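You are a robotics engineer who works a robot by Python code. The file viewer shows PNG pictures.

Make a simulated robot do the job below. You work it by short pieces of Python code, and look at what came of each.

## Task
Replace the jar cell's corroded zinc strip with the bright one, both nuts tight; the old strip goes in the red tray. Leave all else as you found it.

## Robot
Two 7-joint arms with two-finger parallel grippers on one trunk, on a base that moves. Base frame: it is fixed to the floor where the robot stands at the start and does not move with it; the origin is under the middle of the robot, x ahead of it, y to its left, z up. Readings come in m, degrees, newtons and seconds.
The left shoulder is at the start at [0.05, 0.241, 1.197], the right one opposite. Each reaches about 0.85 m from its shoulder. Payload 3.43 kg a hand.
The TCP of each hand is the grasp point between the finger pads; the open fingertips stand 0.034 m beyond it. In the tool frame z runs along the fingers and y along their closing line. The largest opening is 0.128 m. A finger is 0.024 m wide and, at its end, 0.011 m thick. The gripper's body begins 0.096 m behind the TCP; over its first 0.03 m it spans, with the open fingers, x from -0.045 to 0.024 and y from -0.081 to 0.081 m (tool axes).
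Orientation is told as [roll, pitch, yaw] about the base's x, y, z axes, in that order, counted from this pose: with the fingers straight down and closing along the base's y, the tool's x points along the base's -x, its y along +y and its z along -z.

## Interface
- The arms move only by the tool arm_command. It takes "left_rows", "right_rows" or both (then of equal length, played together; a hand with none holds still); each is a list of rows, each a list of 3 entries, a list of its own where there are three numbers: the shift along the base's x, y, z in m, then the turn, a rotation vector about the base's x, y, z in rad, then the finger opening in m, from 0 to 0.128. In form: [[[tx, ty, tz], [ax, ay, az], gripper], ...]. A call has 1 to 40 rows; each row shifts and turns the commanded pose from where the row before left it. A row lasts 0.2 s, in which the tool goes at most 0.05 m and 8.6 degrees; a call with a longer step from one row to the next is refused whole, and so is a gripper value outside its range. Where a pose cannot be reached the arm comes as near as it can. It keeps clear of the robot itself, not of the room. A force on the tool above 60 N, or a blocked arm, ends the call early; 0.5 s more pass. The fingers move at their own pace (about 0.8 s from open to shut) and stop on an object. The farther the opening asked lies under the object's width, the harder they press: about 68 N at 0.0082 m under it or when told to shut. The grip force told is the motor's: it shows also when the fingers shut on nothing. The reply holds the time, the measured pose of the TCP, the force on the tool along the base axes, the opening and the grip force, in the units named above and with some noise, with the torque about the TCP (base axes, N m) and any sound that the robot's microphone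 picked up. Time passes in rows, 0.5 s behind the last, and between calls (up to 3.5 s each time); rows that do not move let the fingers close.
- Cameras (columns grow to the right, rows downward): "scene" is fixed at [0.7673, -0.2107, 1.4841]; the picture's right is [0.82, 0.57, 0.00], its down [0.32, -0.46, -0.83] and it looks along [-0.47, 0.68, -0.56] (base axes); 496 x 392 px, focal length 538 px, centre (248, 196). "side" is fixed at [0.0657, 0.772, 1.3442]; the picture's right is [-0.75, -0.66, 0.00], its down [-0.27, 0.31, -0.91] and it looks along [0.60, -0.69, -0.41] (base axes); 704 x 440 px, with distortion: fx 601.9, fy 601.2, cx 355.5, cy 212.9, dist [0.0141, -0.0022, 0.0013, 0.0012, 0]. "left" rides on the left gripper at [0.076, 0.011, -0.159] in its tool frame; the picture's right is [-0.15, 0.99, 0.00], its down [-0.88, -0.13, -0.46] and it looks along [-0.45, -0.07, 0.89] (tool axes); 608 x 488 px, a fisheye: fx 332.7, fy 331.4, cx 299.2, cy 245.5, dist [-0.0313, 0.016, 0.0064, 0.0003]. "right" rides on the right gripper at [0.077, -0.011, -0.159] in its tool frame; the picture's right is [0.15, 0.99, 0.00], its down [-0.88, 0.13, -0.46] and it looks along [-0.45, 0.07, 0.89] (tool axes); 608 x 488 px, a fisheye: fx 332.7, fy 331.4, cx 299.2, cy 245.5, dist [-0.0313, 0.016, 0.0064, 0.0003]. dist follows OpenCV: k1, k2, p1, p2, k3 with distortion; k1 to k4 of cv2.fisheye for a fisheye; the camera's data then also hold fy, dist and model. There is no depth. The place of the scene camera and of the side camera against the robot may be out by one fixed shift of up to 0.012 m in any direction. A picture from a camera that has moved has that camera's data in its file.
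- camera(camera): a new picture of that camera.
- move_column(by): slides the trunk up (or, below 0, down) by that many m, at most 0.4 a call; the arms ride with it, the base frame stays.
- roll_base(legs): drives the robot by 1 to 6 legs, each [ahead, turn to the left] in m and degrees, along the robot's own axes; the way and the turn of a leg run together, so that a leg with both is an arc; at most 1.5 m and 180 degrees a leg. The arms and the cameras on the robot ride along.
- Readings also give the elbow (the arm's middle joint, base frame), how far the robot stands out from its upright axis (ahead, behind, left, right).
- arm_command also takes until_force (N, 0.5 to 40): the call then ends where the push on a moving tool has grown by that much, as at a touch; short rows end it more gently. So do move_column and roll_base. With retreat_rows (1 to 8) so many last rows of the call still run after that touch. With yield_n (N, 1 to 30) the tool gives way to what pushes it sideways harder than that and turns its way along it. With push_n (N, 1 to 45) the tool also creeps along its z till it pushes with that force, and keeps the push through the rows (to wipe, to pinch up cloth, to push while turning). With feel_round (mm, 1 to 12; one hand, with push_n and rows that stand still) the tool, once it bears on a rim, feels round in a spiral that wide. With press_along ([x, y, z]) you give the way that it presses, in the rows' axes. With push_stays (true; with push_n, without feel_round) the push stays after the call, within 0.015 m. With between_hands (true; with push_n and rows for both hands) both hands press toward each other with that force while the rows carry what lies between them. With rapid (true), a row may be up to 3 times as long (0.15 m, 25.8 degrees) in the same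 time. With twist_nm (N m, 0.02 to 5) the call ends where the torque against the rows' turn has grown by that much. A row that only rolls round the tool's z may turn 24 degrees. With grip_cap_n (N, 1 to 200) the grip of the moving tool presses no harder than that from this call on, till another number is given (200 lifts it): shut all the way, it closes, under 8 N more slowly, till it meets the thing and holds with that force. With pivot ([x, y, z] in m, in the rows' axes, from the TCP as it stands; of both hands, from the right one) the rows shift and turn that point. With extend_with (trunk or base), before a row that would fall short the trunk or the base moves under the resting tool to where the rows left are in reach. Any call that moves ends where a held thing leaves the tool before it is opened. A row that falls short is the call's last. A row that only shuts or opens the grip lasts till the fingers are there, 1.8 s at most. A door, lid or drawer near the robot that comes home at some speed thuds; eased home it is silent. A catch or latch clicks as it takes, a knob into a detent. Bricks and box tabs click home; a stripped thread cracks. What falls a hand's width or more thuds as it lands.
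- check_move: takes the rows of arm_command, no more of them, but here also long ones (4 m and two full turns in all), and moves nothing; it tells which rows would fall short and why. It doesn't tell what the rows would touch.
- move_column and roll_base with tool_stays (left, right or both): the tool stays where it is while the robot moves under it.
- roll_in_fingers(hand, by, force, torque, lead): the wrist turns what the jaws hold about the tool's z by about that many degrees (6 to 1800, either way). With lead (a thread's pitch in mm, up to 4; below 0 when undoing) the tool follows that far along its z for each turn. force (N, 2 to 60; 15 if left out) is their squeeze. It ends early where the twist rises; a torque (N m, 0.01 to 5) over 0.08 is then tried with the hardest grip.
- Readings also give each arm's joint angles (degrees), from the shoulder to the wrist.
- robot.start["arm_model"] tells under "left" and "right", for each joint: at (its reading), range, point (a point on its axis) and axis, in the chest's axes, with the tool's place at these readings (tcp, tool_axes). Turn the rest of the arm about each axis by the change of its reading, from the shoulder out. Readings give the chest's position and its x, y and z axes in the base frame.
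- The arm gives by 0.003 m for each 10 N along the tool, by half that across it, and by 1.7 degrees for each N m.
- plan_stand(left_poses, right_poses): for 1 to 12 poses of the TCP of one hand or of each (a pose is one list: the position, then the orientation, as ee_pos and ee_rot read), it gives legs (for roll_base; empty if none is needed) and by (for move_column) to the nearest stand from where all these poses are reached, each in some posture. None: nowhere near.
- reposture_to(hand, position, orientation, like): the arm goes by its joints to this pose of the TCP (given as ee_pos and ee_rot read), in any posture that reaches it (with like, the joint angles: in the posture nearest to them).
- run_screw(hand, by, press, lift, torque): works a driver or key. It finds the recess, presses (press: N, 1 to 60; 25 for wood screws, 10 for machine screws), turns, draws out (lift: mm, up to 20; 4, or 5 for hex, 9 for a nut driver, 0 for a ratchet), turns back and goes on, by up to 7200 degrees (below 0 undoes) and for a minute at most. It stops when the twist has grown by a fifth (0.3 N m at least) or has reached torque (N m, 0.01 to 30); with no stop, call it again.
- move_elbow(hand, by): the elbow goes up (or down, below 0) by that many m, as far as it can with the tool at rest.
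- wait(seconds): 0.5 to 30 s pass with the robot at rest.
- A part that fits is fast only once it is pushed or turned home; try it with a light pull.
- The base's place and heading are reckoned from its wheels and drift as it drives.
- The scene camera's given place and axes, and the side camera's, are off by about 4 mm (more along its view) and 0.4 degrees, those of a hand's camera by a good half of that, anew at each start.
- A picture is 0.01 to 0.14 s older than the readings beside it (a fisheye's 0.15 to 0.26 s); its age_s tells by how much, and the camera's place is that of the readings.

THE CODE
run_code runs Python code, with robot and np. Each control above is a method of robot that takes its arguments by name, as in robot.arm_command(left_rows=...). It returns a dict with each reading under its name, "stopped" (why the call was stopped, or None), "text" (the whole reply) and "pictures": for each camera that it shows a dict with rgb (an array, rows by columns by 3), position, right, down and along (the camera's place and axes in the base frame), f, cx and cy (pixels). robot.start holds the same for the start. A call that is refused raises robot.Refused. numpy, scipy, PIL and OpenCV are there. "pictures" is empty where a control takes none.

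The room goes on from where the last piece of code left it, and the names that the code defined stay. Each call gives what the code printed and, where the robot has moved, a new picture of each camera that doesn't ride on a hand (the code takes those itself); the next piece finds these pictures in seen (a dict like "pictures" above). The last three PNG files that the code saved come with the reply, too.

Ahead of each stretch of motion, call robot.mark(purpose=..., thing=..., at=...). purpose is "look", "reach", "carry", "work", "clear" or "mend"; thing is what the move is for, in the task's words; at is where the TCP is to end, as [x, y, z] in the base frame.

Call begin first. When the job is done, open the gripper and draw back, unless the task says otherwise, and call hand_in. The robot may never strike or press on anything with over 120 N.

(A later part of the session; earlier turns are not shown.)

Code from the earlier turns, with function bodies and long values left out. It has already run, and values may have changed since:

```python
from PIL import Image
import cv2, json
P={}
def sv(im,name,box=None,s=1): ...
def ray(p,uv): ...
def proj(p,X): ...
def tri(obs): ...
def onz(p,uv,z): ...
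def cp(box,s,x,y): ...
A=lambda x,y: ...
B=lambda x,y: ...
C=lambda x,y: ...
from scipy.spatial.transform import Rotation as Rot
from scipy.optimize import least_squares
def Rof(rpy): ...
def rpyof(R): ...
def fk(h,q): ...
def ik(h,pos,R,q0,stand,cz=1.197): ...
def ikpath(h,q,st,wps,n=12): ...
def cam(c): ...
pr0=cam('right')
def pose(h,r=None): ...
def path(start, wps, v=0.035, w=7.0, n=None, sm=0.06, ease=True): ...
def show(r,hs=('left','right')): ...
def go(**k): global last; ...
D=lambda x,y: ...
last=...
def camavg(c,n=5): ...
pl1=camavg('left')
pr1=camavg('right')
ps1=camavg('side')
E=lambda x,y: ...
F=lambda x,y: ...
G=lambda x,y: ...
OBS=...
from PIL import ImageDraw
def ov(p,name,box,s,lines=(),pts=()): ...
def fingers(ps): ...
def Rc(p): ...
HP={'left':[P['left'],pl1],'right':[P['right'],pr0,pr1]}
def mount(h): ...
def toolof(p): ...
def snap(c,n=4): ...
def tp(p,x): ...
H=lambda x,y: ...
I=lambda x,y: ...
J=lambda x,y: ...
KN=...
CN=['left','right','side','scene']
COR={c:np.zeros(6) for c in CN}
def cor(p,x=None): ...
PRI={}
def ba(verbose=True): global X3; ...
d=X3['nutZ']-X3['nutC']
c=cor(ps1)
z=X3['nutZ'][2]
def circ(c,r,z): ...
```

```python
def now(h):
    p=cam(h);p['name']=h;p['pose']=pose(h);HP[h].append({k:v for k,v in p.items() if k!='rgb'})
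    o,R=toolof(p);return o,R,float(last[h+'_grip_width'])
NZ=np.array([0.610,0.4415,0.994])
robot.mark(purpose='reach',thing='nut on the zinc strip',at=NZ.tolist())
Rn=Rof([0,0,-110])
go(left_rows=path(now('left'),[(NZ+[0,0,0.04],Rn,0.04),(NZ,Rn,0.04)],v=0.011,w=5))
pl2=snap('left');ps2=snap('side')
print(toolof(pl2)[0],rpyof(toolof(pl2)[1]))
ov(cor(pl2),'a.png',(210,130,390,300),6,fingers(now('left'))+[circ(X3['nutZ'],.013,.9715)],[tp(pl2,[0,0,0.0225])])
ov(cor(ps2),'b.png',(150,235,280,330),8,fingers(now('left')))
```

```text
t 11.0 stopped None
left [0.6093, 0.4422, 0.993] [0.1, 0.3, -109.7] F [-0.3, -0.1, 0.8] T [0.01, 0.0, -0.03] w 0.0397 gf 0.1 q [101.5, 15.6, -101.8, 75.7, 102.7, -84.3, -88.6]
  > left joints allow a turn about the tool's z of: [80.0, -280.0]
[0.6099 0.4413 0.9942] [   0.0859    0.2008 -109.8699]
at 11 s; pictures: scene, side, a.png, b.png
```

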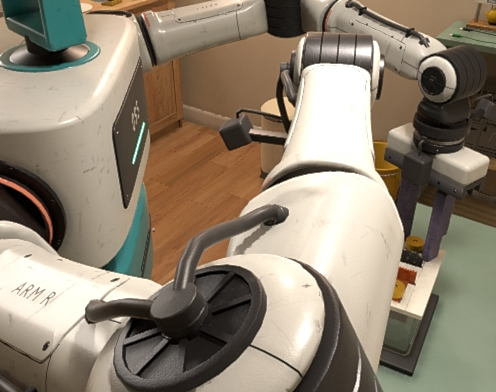

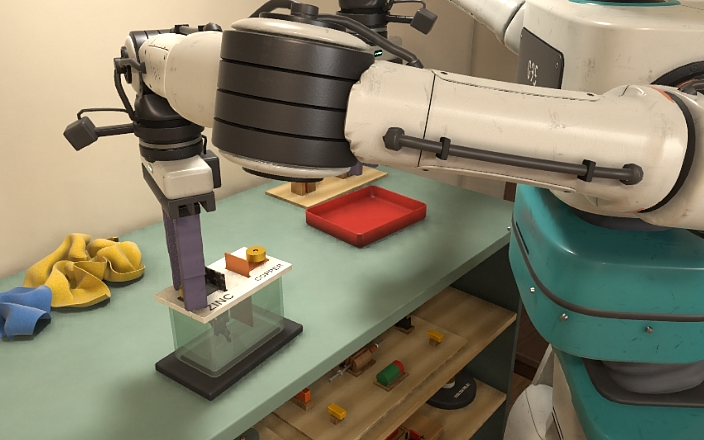

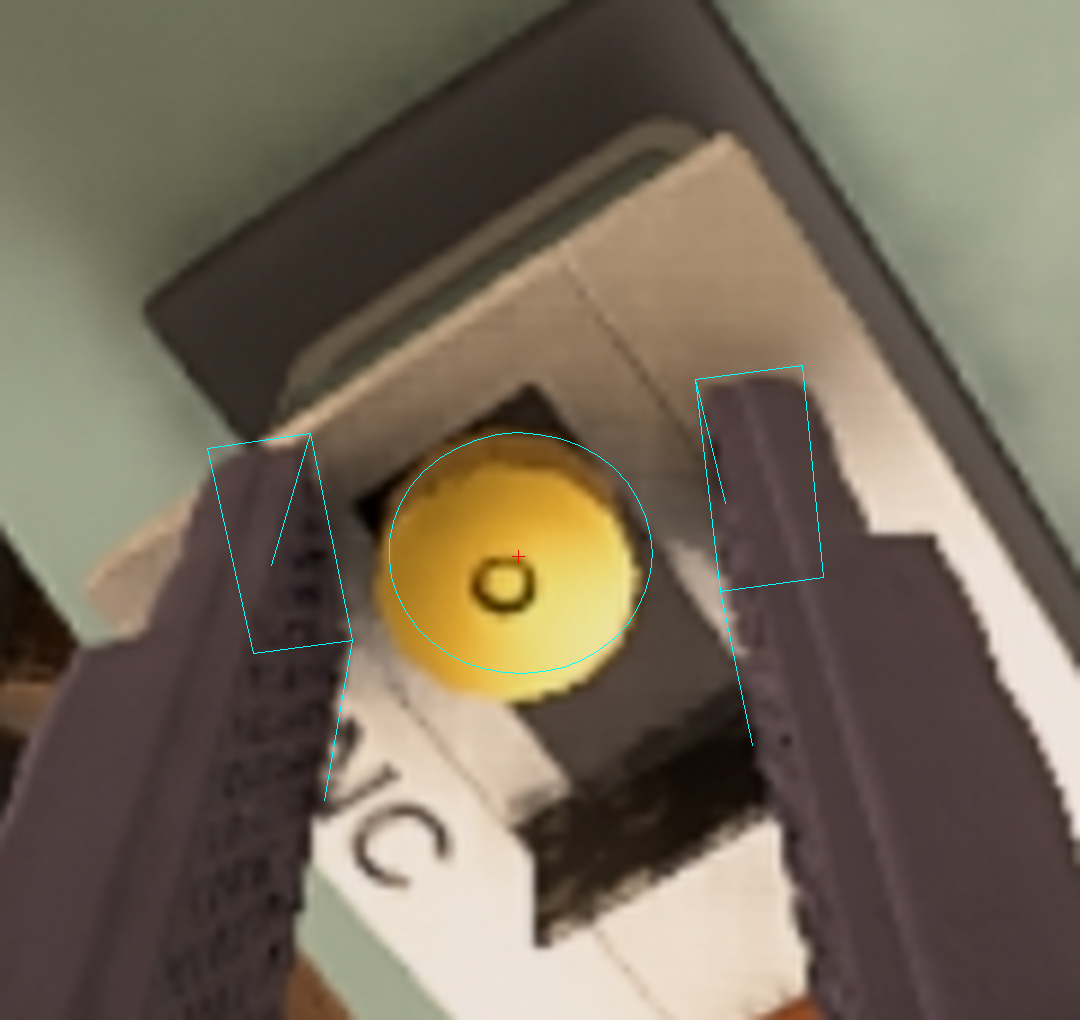

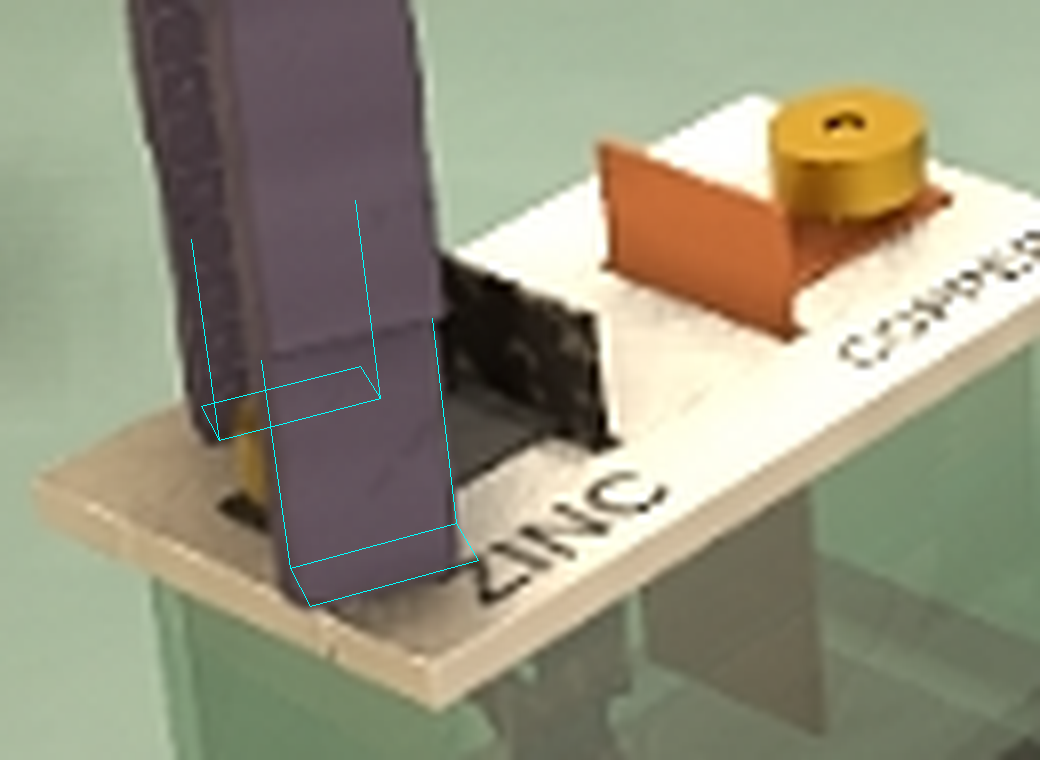

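```python
K_=lambda x,y:cp((210,130),6,x,y);L_=lambda x,y:cp((150,235),8,x,y)
OBS['nutZ'].append((pl2,K_(504,584)));OBS['lzn'].append((pl2,K_(82,588)));OBS['lzf'].append((pl2,K_(738,143)));OBS['ztn'].append((pl2,K_(536,950)))
KN+=[(pl2,pl2,[.012,-.02,.034],K_(314,441)),(pl2,pl2,[.012,.02,.034],K_(696,386)),(ps2,pl2,[.012,.02,.034],L_(220,444))]
def ba(verbose=True,sp=0.0007,sr=0.002):
    global X3,PC
    names=list(OBS);pics=[]
    for n in names:
        for p,_ in OBS[n]:
            if p['name'] in HP and not any(p is q for q in pics): pics.append(p)
    idx={id(p):i for i,p in enumerate(pics)};o=30+3*len(names)
    x0=np.r_[np.zeros(30),np.concatenate([tri(OBS[n])[0] for n in names]),np.zeros(6*len(pics))]
    kn=[(p,h,tp(h,x),uv) for p,h,x,uv in KN];T={id(p):toolof(p)[0] for p in pics}
    def f(x):
        c={n:x[6*i:6*i+6] for i,n in enumerate(CN)};sh=x[24:27];rs=x[27:30];r=[];cc={}
        def C_(p):
            if id(p) not in cc: cc[id(p)]=cor(p,c[p['name']])
            return cc[id(p)]
        def dl(p,X):
            if id(p) not in idx: return 0
            e=x[o+6*idx[id(p)]:][:6];return e[:3]+np.cross(e[3:],X-T[id(p)])
        for i,n in enumerate(names):
            X=x[30+3*i:33+3*i]
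            for p,uv in OBS[n]: r+=list((proj(C_(p),X-dl(p,X))[0]-uv)/0.4)
        for p,h,X,uv in kn: r+=list((proj(C_(p),X+(0 if p is h else dl(h,X)))[0]-uv)/0.7)
        f.n=len(r)
        for i,n in enumerate(names):
            if n in PRI: r+=list((x[30+3*i:33+3*i]-PRI[n][0])/PRI[n][1])
        for n in CN[:2]: r+=list(c[n][:3]/0.0025)+list(c[n][3:]/0.005)
        for n in CN[2:]:
            R=Rc(P[n]);r+=list((c[n][:3]-R.T@(sh+np.cross(rs,P[n]['position']-[.23,.08,0])))/[.004,.004,.007])+list((c[n][3:]-R.T@rs)/0.007)
        r+=list(sh/0.008)+list(rs/[1e-4,1e-4,0.005])
        r+=list((x[o:].reshape(-1,6)/([sp]*3+[sr]*3)).ravel())
        return np.array(r)
    s=least_squares(f,x0,loss='soft_l1',f_scale=2,x_scale=0.003,max_nfev=15)
    for i,n in enumerate(CN): COR[n]=s.x[6*i:6*i+6]
    X3={n:s.x[30+3*i:33+3*i] for i,n in enumerate(names)};PC=s.x[o:].reshape(-1,6)
    sd=np.sqrt(np.diag(np.linalg.inv(s.jac.T@s.jac)))
    if verbose:
        print('rms',np.sqrt(np.mean(s.fun[:f.n]**2)),'max',abs(s.fun).max(),COR,s.x[24:30]);print(PC)
        for i,n in enumerate(names): print(n,X3[n],sd[30+3*i:33+3*i])
ba()
for z in(.970,.9715,.973,.975): print(onz(cor(pl2),K_(504,584),z))
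for p in HP['left']: print(p['pose'][1].T@(p['position']-p['pose'][0]),np.degrees(Rot.from_matrix(p['pose'][1].T@Rc(p)).as_rotvec()))
pr2=snap('right');pc2=snap('scene')
ov(cor(pr2),'a.png',(440,205,600,320),7,fingers(now('left')));ov(cor(pc2),'b.png',(380,195,470,285),10,fingers(now('left')))
```

```text
rms 0.7510340090270095 max 2.483930082088648 {'left': array([ 0.002 , -0.0029,  0.0007, -0.0116,  0.0006, -0.0014]), 'right': array([-0.0017,  0.0031,  0.0015,  0.0003, -0.0043,  0.0064]), 'side': array([ 0.0016,  0.008 ,  0.009 , -0.0021, -0.0003,  0.0042]), 'scene': array([-0.002 ,  0.0049,  0.0091, -0.0004, -0.0034,  0.0082])} [-0.0017 -0.0003 -0.0074 -0.      0.     -0.0005]
[[-0.0006 -0.0005  0.0002 -0.0006  0.0005 -0.0003]
 [-0.0006 -0.0006  0.0005 -0.0018  0.0003  0.0025]
 [ 0.0002  0.001  -0.0005  0.0008 -0.0001 -0.0015]
 [ 0.0013  0.0002 -0.0001  0.0002  0.0001 -0.0005]]
nutZ [0.6086 0.4411 0.972 ] [0.0006 0.0006 0.0008]
nutC [0.6204 0.3342 0.9725] [0.0006 0.0006 0.0008]
lzn [0.5638 0.4568 0.9561] [0.0006 0.0006 0.0008]
lzf [0.6488 0.4668 0.9569] [0.0007 0.0006 0.0009]
lcn [0.5798 0.3087 0.956 ] [0.0006 0.0006 0.0008]
lcf [0.6654 0.3181 0.9568] [0.0007 0.0006 0.0008]
ctn [0.5971 0.3659 0.9782] [0.0006 0.0006 0.0008]
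ctf [0.6362 0.3707 0.9784] [0.0006 0.0006 0.0008]
ztf [0.6315 0.4097 0.979 ] [0.0006 0.0006 0.0008]
ztn [0.5928 0.4045 0.9781] [0.0006 0.0006 0.0007]
[0.6069 0.4401 0.97  ]
[0.6072 0.4407 0.9715]
[0.6075 0.4412 0.973 ]
[0.608 0.442 0.975]
[ 0.0777  0.0095 -0.1598] [-20.1525 -23.1654  96.2864]
[ 0.0774  0.0102 -0.1583] [-20.0924 -23.1319  96.2467]
[ 0.0774  0.0102 -0.1583] [-20.0924 -23.1319  96.2467]
[ 0.077   0.0115 -0.1602] [-20.1784 -23.3093  96.4607]
[ 0.077   0.0115 -0.1602] [-20.1784 -23.3093  96.4607]
[ 0.077   0.0115 -0.1602] [-20.1784 -23.3093  96.4607]
at 11 s; pictures: a.png, b.png
```

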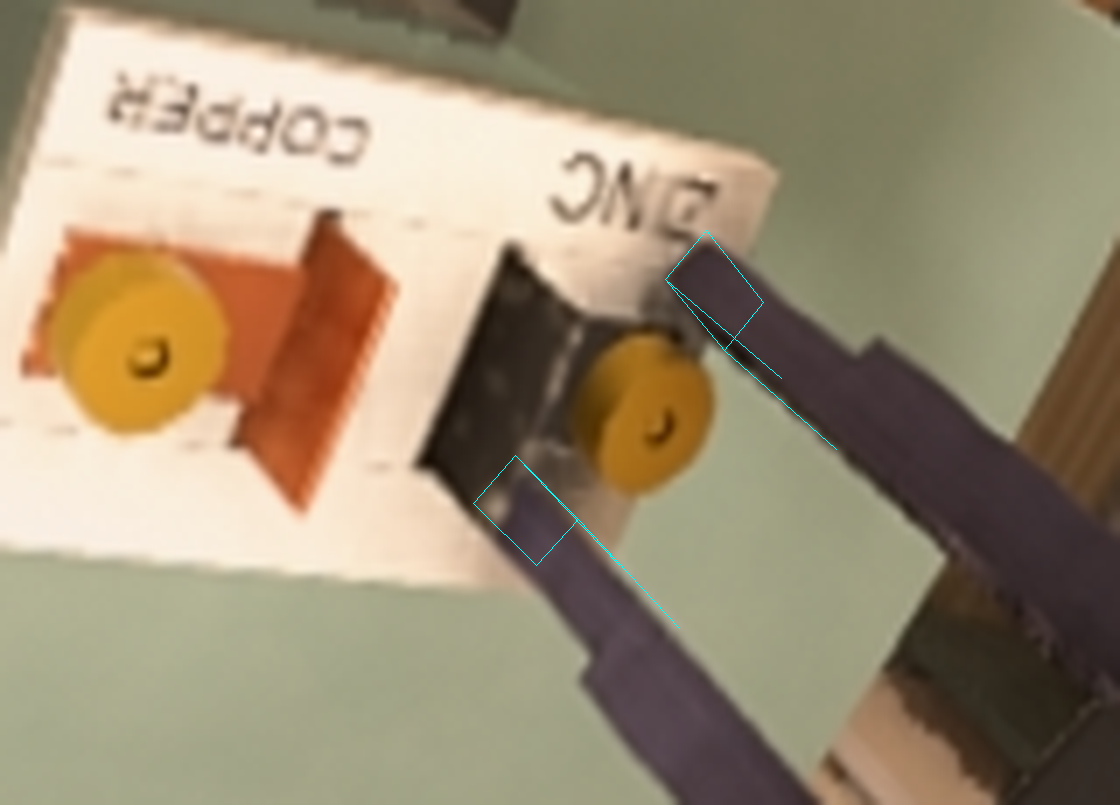

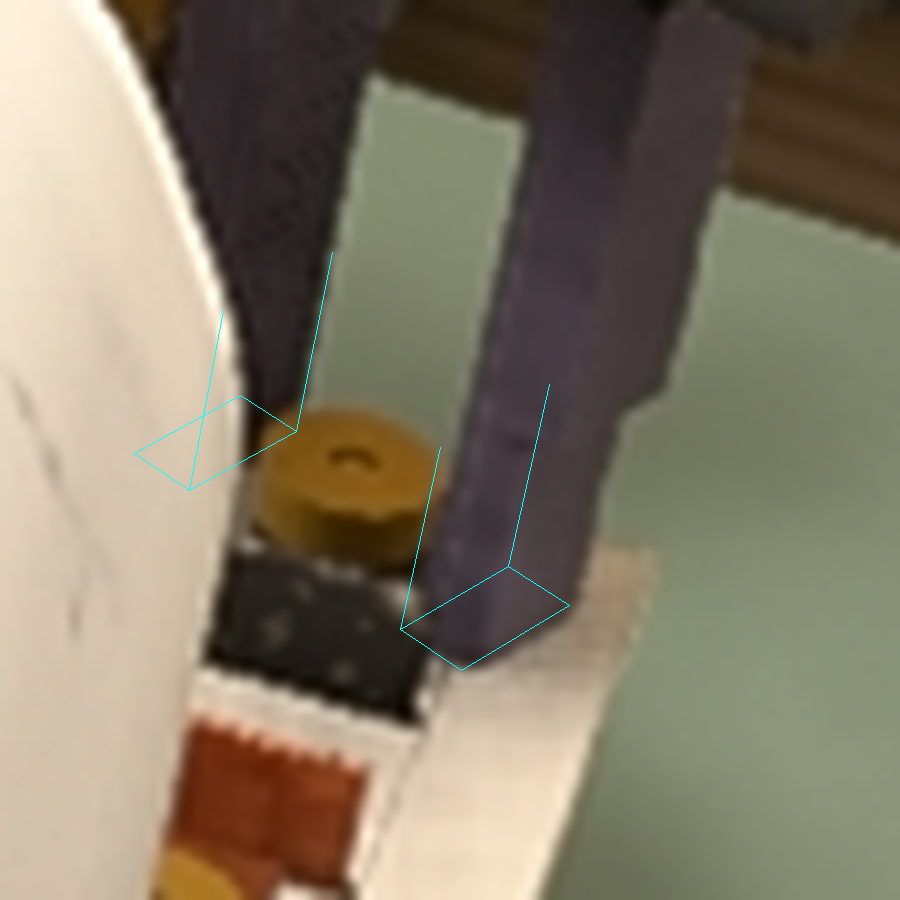

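```python
NZ=np.array([0.6077,0.4411,0.9943])
robot.mark(purpose='work',thing='nut on the zinc strip (unscrew)',at=NZ.tolist())
Z=[0,0,0]
go(left_rows=[[[-0.0023,-0.0004,0.0003],Z,0.033],[Z,Z,0.0],[Z,Z,0.0],[Z,Z,0.0]],grip_cap_n=40)
print(now('left')[0])
Fl=np.array(last['left_contact_force'])
if np.linalg.norm(Fl)<10:
    go(left_rows=[[Z,[0,0,np.radians(4)],0.0]]*5,twist_nm=0.7)
    print(now('left')[0])
pl3=snap('left');ps3=snap('side')
ov(cor(pl3),'a.png',(210,130,390,300),6,fingers(now('left'))+[circ(X3['nutZ'],.013,.972)],[tp(pl3,[0,0,0.0225])])
lid=lambda:[np.array([X3[n] for n in('lzn','lzf','lcf','lcn','lzn')])]
ov(cor(ps3),'b.png',(140,230,320,410),6,lid())
```

```text
t 12.6 stopped None
left [0.6088, 0.4429, 0.9946] [0.1, 0.3, -109.7] F [-0.3, 1.1, 0.6] T [-0.08, -0.15, -0.08] w 0.0244 gf 38.6 q [101.6, 15.9, -101.8, 76.1, 102.7, -84.4, -88.4]
  > left_mean force: [0.05, -0.18, 0.42]
  > right_mean force: [0.12, -0.16, -0.57]
  > left joints allow a turn about the tool's z of: [80.0, -280.0]
[0.6087 0.4425 0.9941]
t 13.9 stopped None
left [0.6078, 0.4429, 0.9938] [0.1, 0.3, -90.0] F [0.7, 3.0, 0.3] T [-0.04, 0.01, -0.05] w 0.0244 gf 39.4 q [102.9, 15.7, -103.6, 76.3, 104.2, -83.4, -68.8]
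  > left joints allow a turn about the tool's z of: [100.0, -260.0]
[0.6075 0.443  0.9952]
at 14 s; pictures: scene, side, a.png, b.png
```

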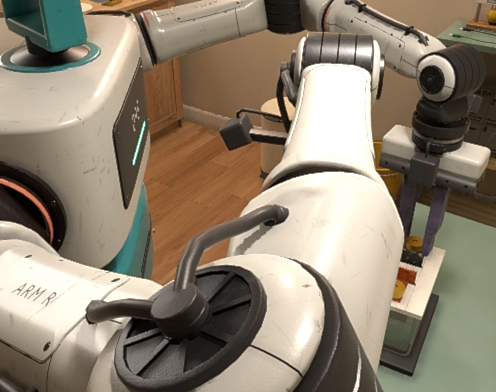

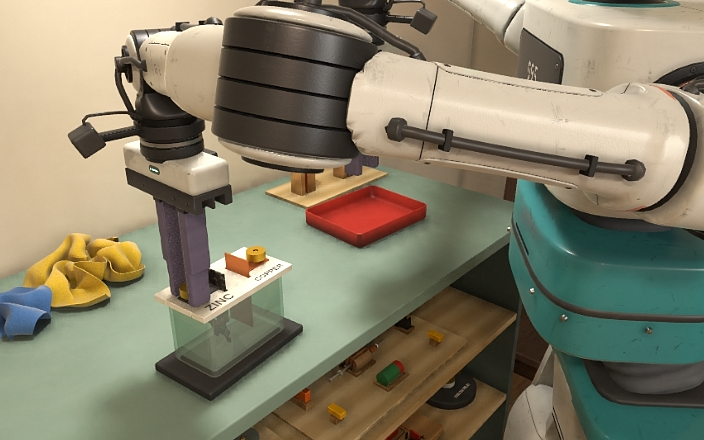

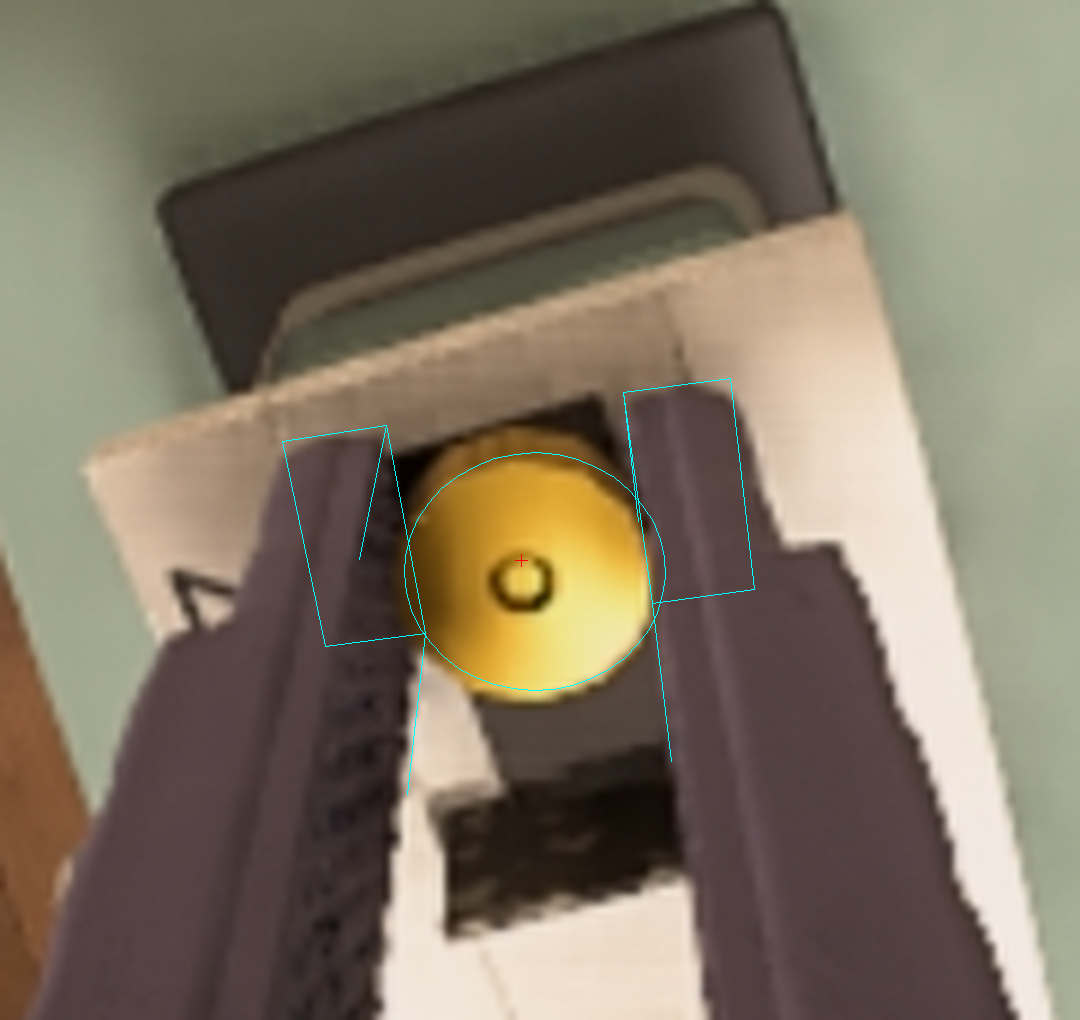

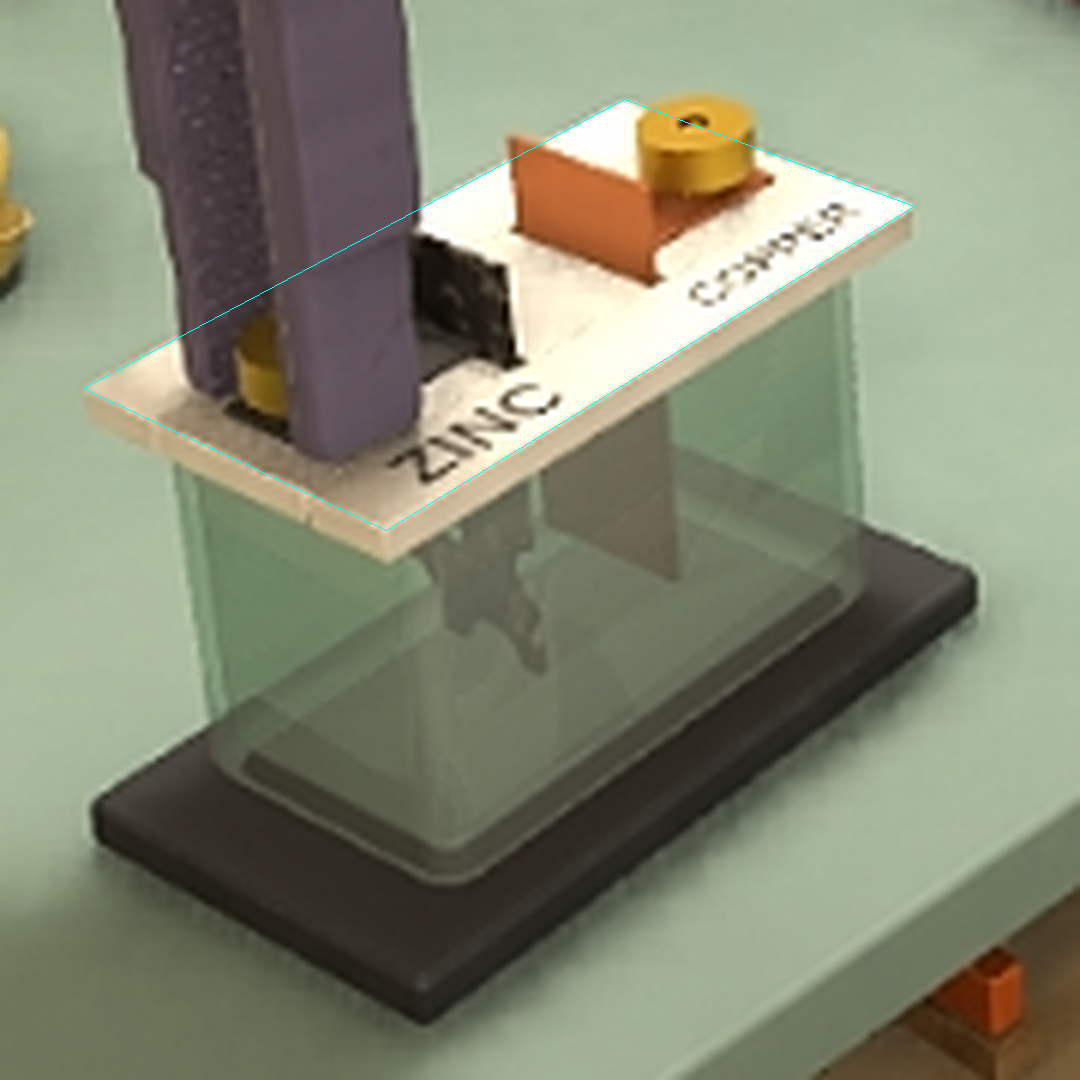

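```python
go(left_rows=[[Z,Z,0.034],[[0,-0.0008,0],[0,0,np.radians(-12)],0.034],[[0,-0.0008,0],[0,0,np.radians(-12)],0.034]],grip_cap_n=200)
pl4=snap('left');print(toolof(pl4)[0])
ov(cor(pl4),'a.png',(210,130,390,300),6,fingers(now('left')),[tp(pl4,[0,0,0.0223])])
```

```text
t 15.4 stopped None
left [0.6082, 0.4403, 0.9937] [0.1, 0.2, -114.2] F [0.4, -0.3, -0.6] T [0.01, 0.0, 0.0] w 0.0344 gf 0.2 q [101.8, 15.8, -101.8, 76.5, 102.9, -84.5, -92.2]
  > left joints allow a turn about the tool's z of: [80.0, -280.0]
[0.6069 0.4394 0.9936]
at 15 s; pictures: scene, side, a.png
```

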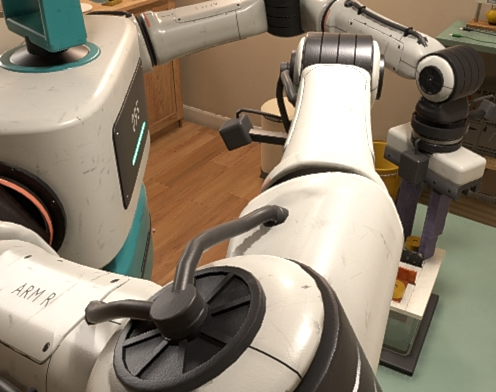

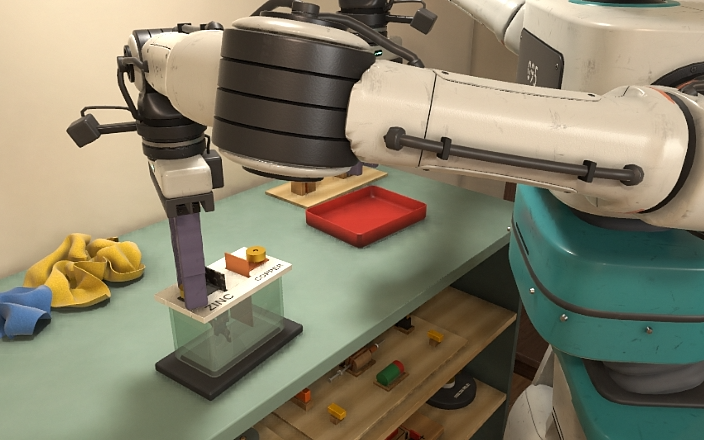

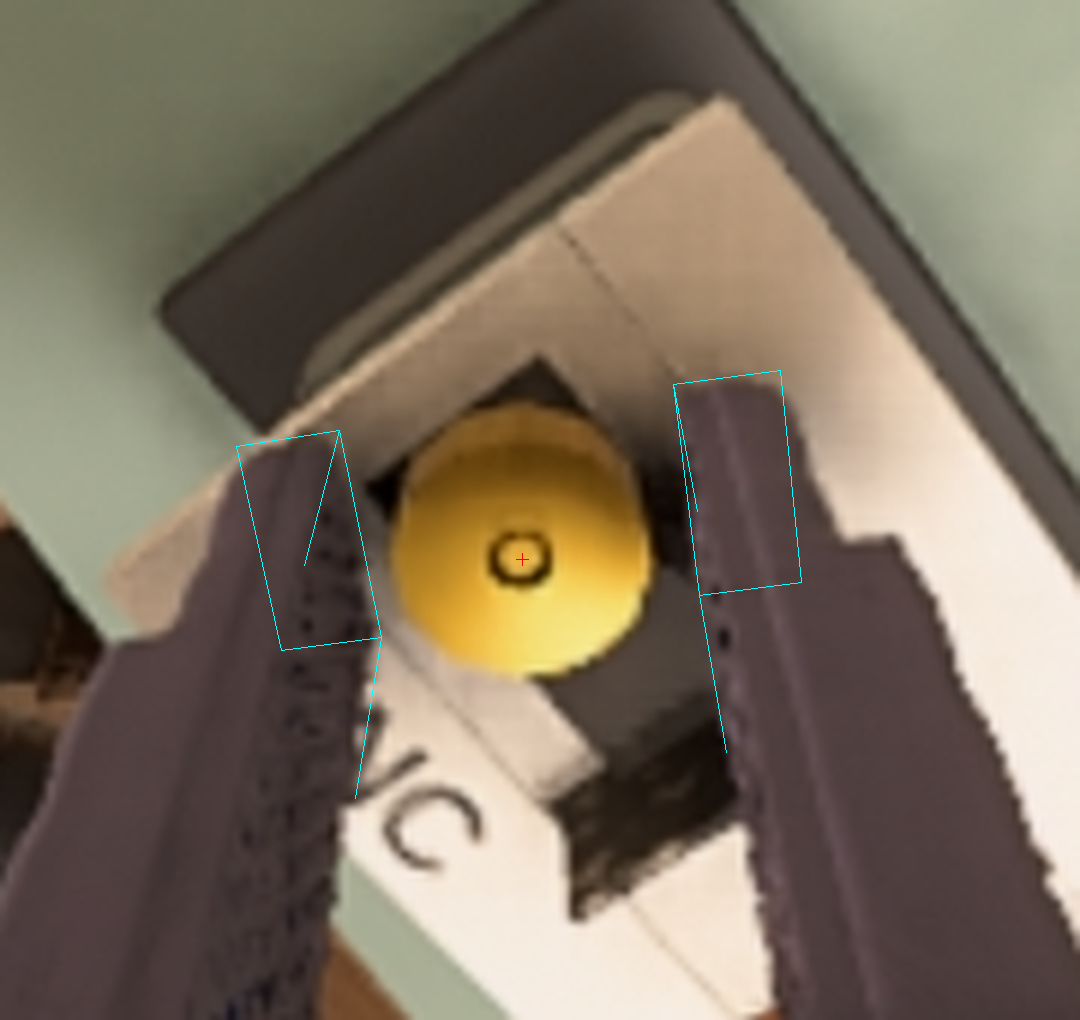

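```python
last=robot.roll_in_fingers(hand='left',by=-360,force=20,lead=-2);show(last,['left'])
def nutview():
    pl=snap('left');ps=snap('side');pr=snap('right')
    ov(cor(pl),'a.png',(210,130,390,300),6,[],[tp(pl,[0,0,0.0223])])
    ov(cor(ps),'b.png',(140,230,320,410),6,lid())
    return pl,ps,pr
pl5,ps5,pr5=nutview();ov(cor(pr5),'c.png',(440,205,600,320),7)
```

```text
t 32.7 stopped None
left [0.6068, 0.4421, 0.9956] [0.0, -0.1, 66.5] F [-0.1, 0.3, -0.3] T [-0.02, 0.0, -0.03] w 0.039 gf 0.1 q [93.2, 16.6, -88.4, 76.2, 92.2, -93.2, 89.2]
  > left_mean force: [0.43, 0.07, 0.05]
  > right_mean force: [0.1, -0.09, 0.08]
  > fingers rolled: -360.0
  > strokes: 3
at 33 s; pictures: scene, side, a.png, b.png, c.png
```

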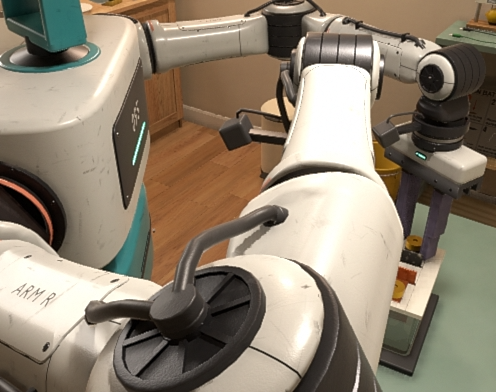

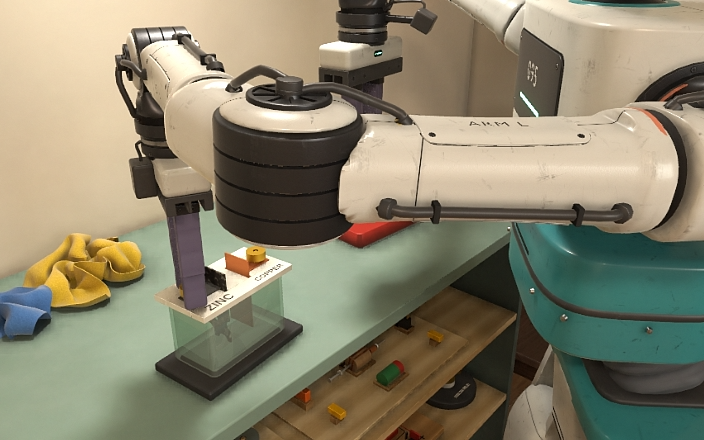

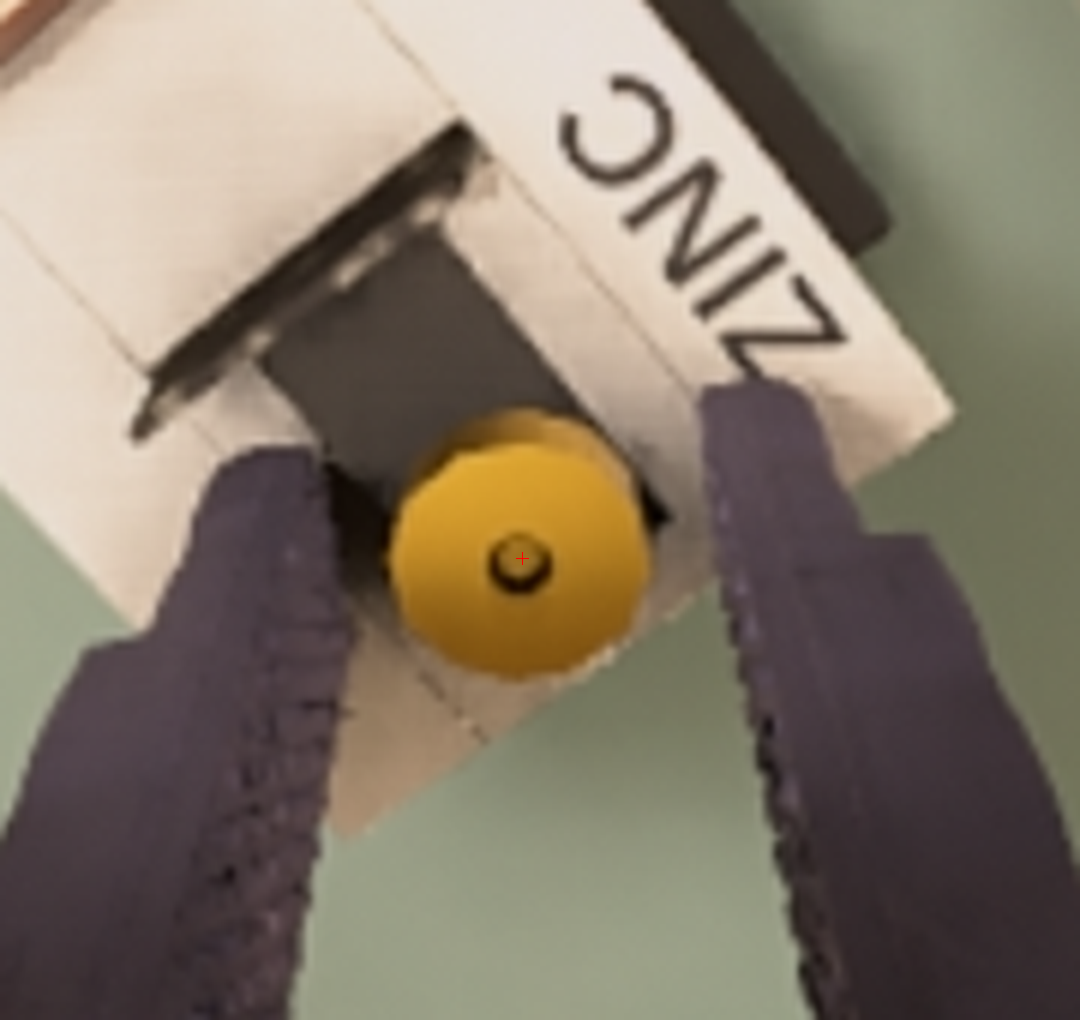

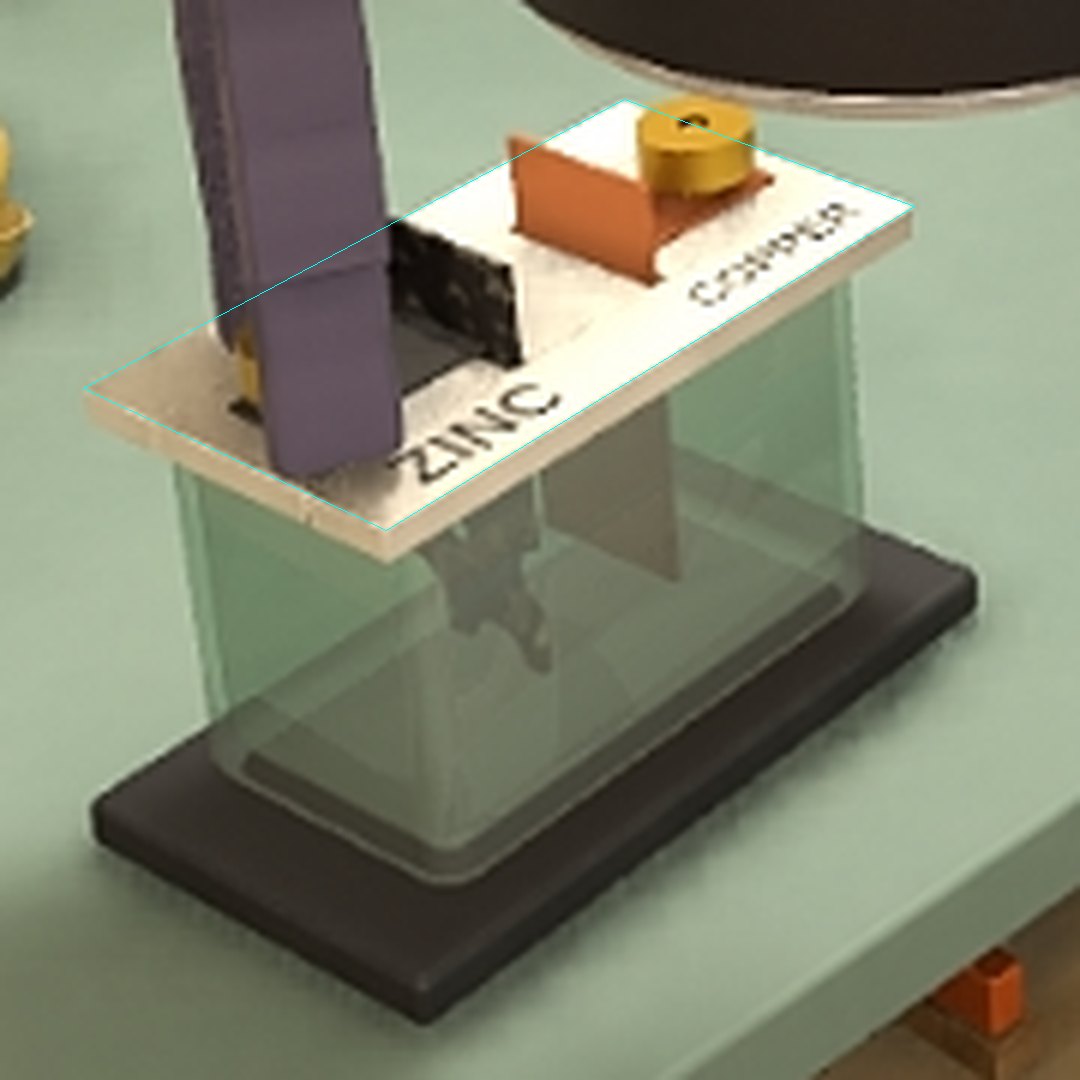

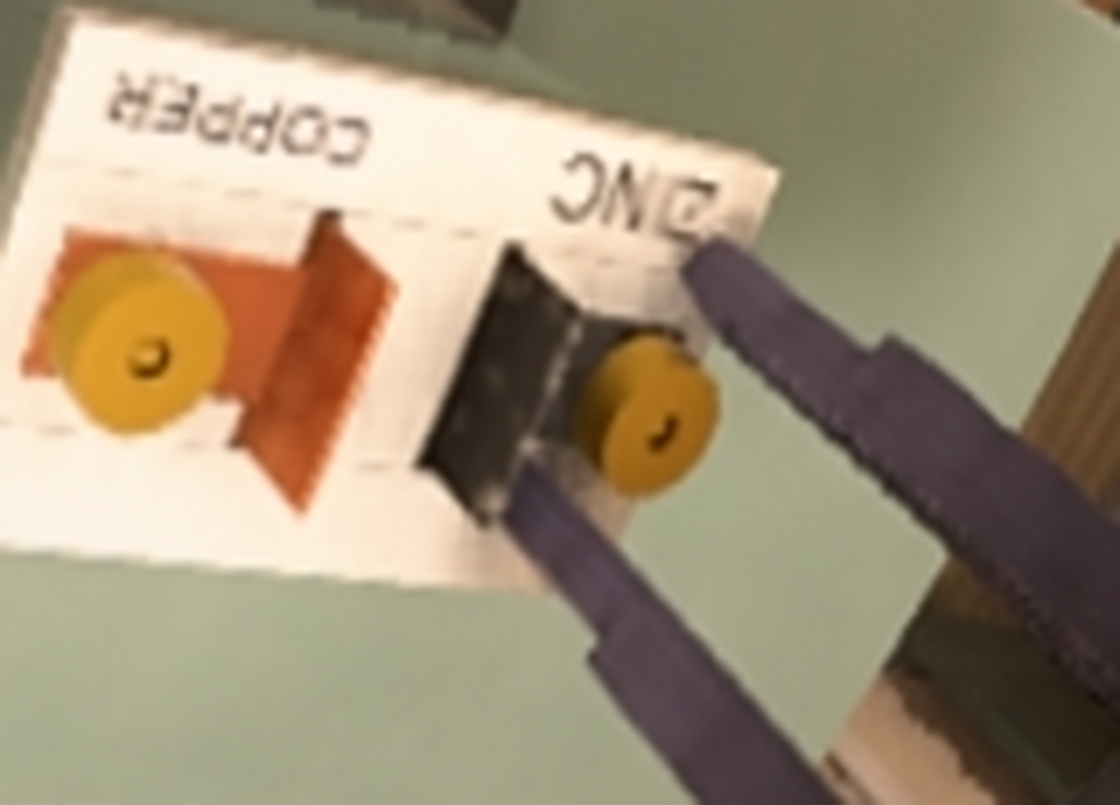

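```python
def nutcen(p,box):
    im=cv2.resize(p['rgb'][box[1]:box[3],box[0]:box[2]].astype(np.float32),None,fx=8,fy=8,interpolation=cv2.INTER_CUBIC)
    s=(im[...,0]-im[...,2])/(im[...,0]+im[...,2]+10);m=s>0.42
    ys,xs=np.nonzero(m);return np.array(cp(box,8,xs.mean()+.5,ys.mean()+.5)),m.sum()
bx=(515,245,556,285)
a=nutcen(pr2,bx);b=nutcen(pr5,bx);print(a,b,nutcen(pr1,bx))
s=proj(cor(pr2),X3['nutZ']+[0,0,.001])[0]-proj(cor(pr2),X3['nutZ'])[0];print(s,(b[0]-a[0])@s/(s@s))
```

```text
(array([531.1068, 263.0305]), np.int64(22524)) (array([531.5829, 263.492 ]), np.int64(22260)) (array([531.4055, 263.3945]), np.int64(22397))
[0.4512 0.4345] 1.0584988499808587
at 33 s; pictures: none, as the robot has not moved
```

```python
last=robot.roll_in_fingers(hand='left',by=-1080,force=20,lead=-1.0);show(last,['left'])
pl6,ps6,pr6=nutview();ov(cor(pr6),'c.png',(440,205,600,320),7)
bx=(515,245,560,290);b=nutcen(pr6,bx);print(b,(b[0]-a[0])@s/(s@s))
```

```text
t 81.3 stopped it has come off its thread and is still held
left [0.608, 0.4412, 1.0024] [0.4, -0.7, 67.7] F [0.0, 1.4, 0.0] T [0.02, 0.0, 0.04] w 0.0249 gf 18.3 q [77.7, 11.9, -62.4, 76.0, 70.4, -111.1, 87.9]
  > fingers rolled: -1080.0
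  > strokes: 7
  > stopped: it has come off its thread and is still held
(array([534.7877, 266.1634]), np.int64(23831)) 7.702200262512939
at 81 s; pictures: scene, side, a.png, b.png, c.png
```

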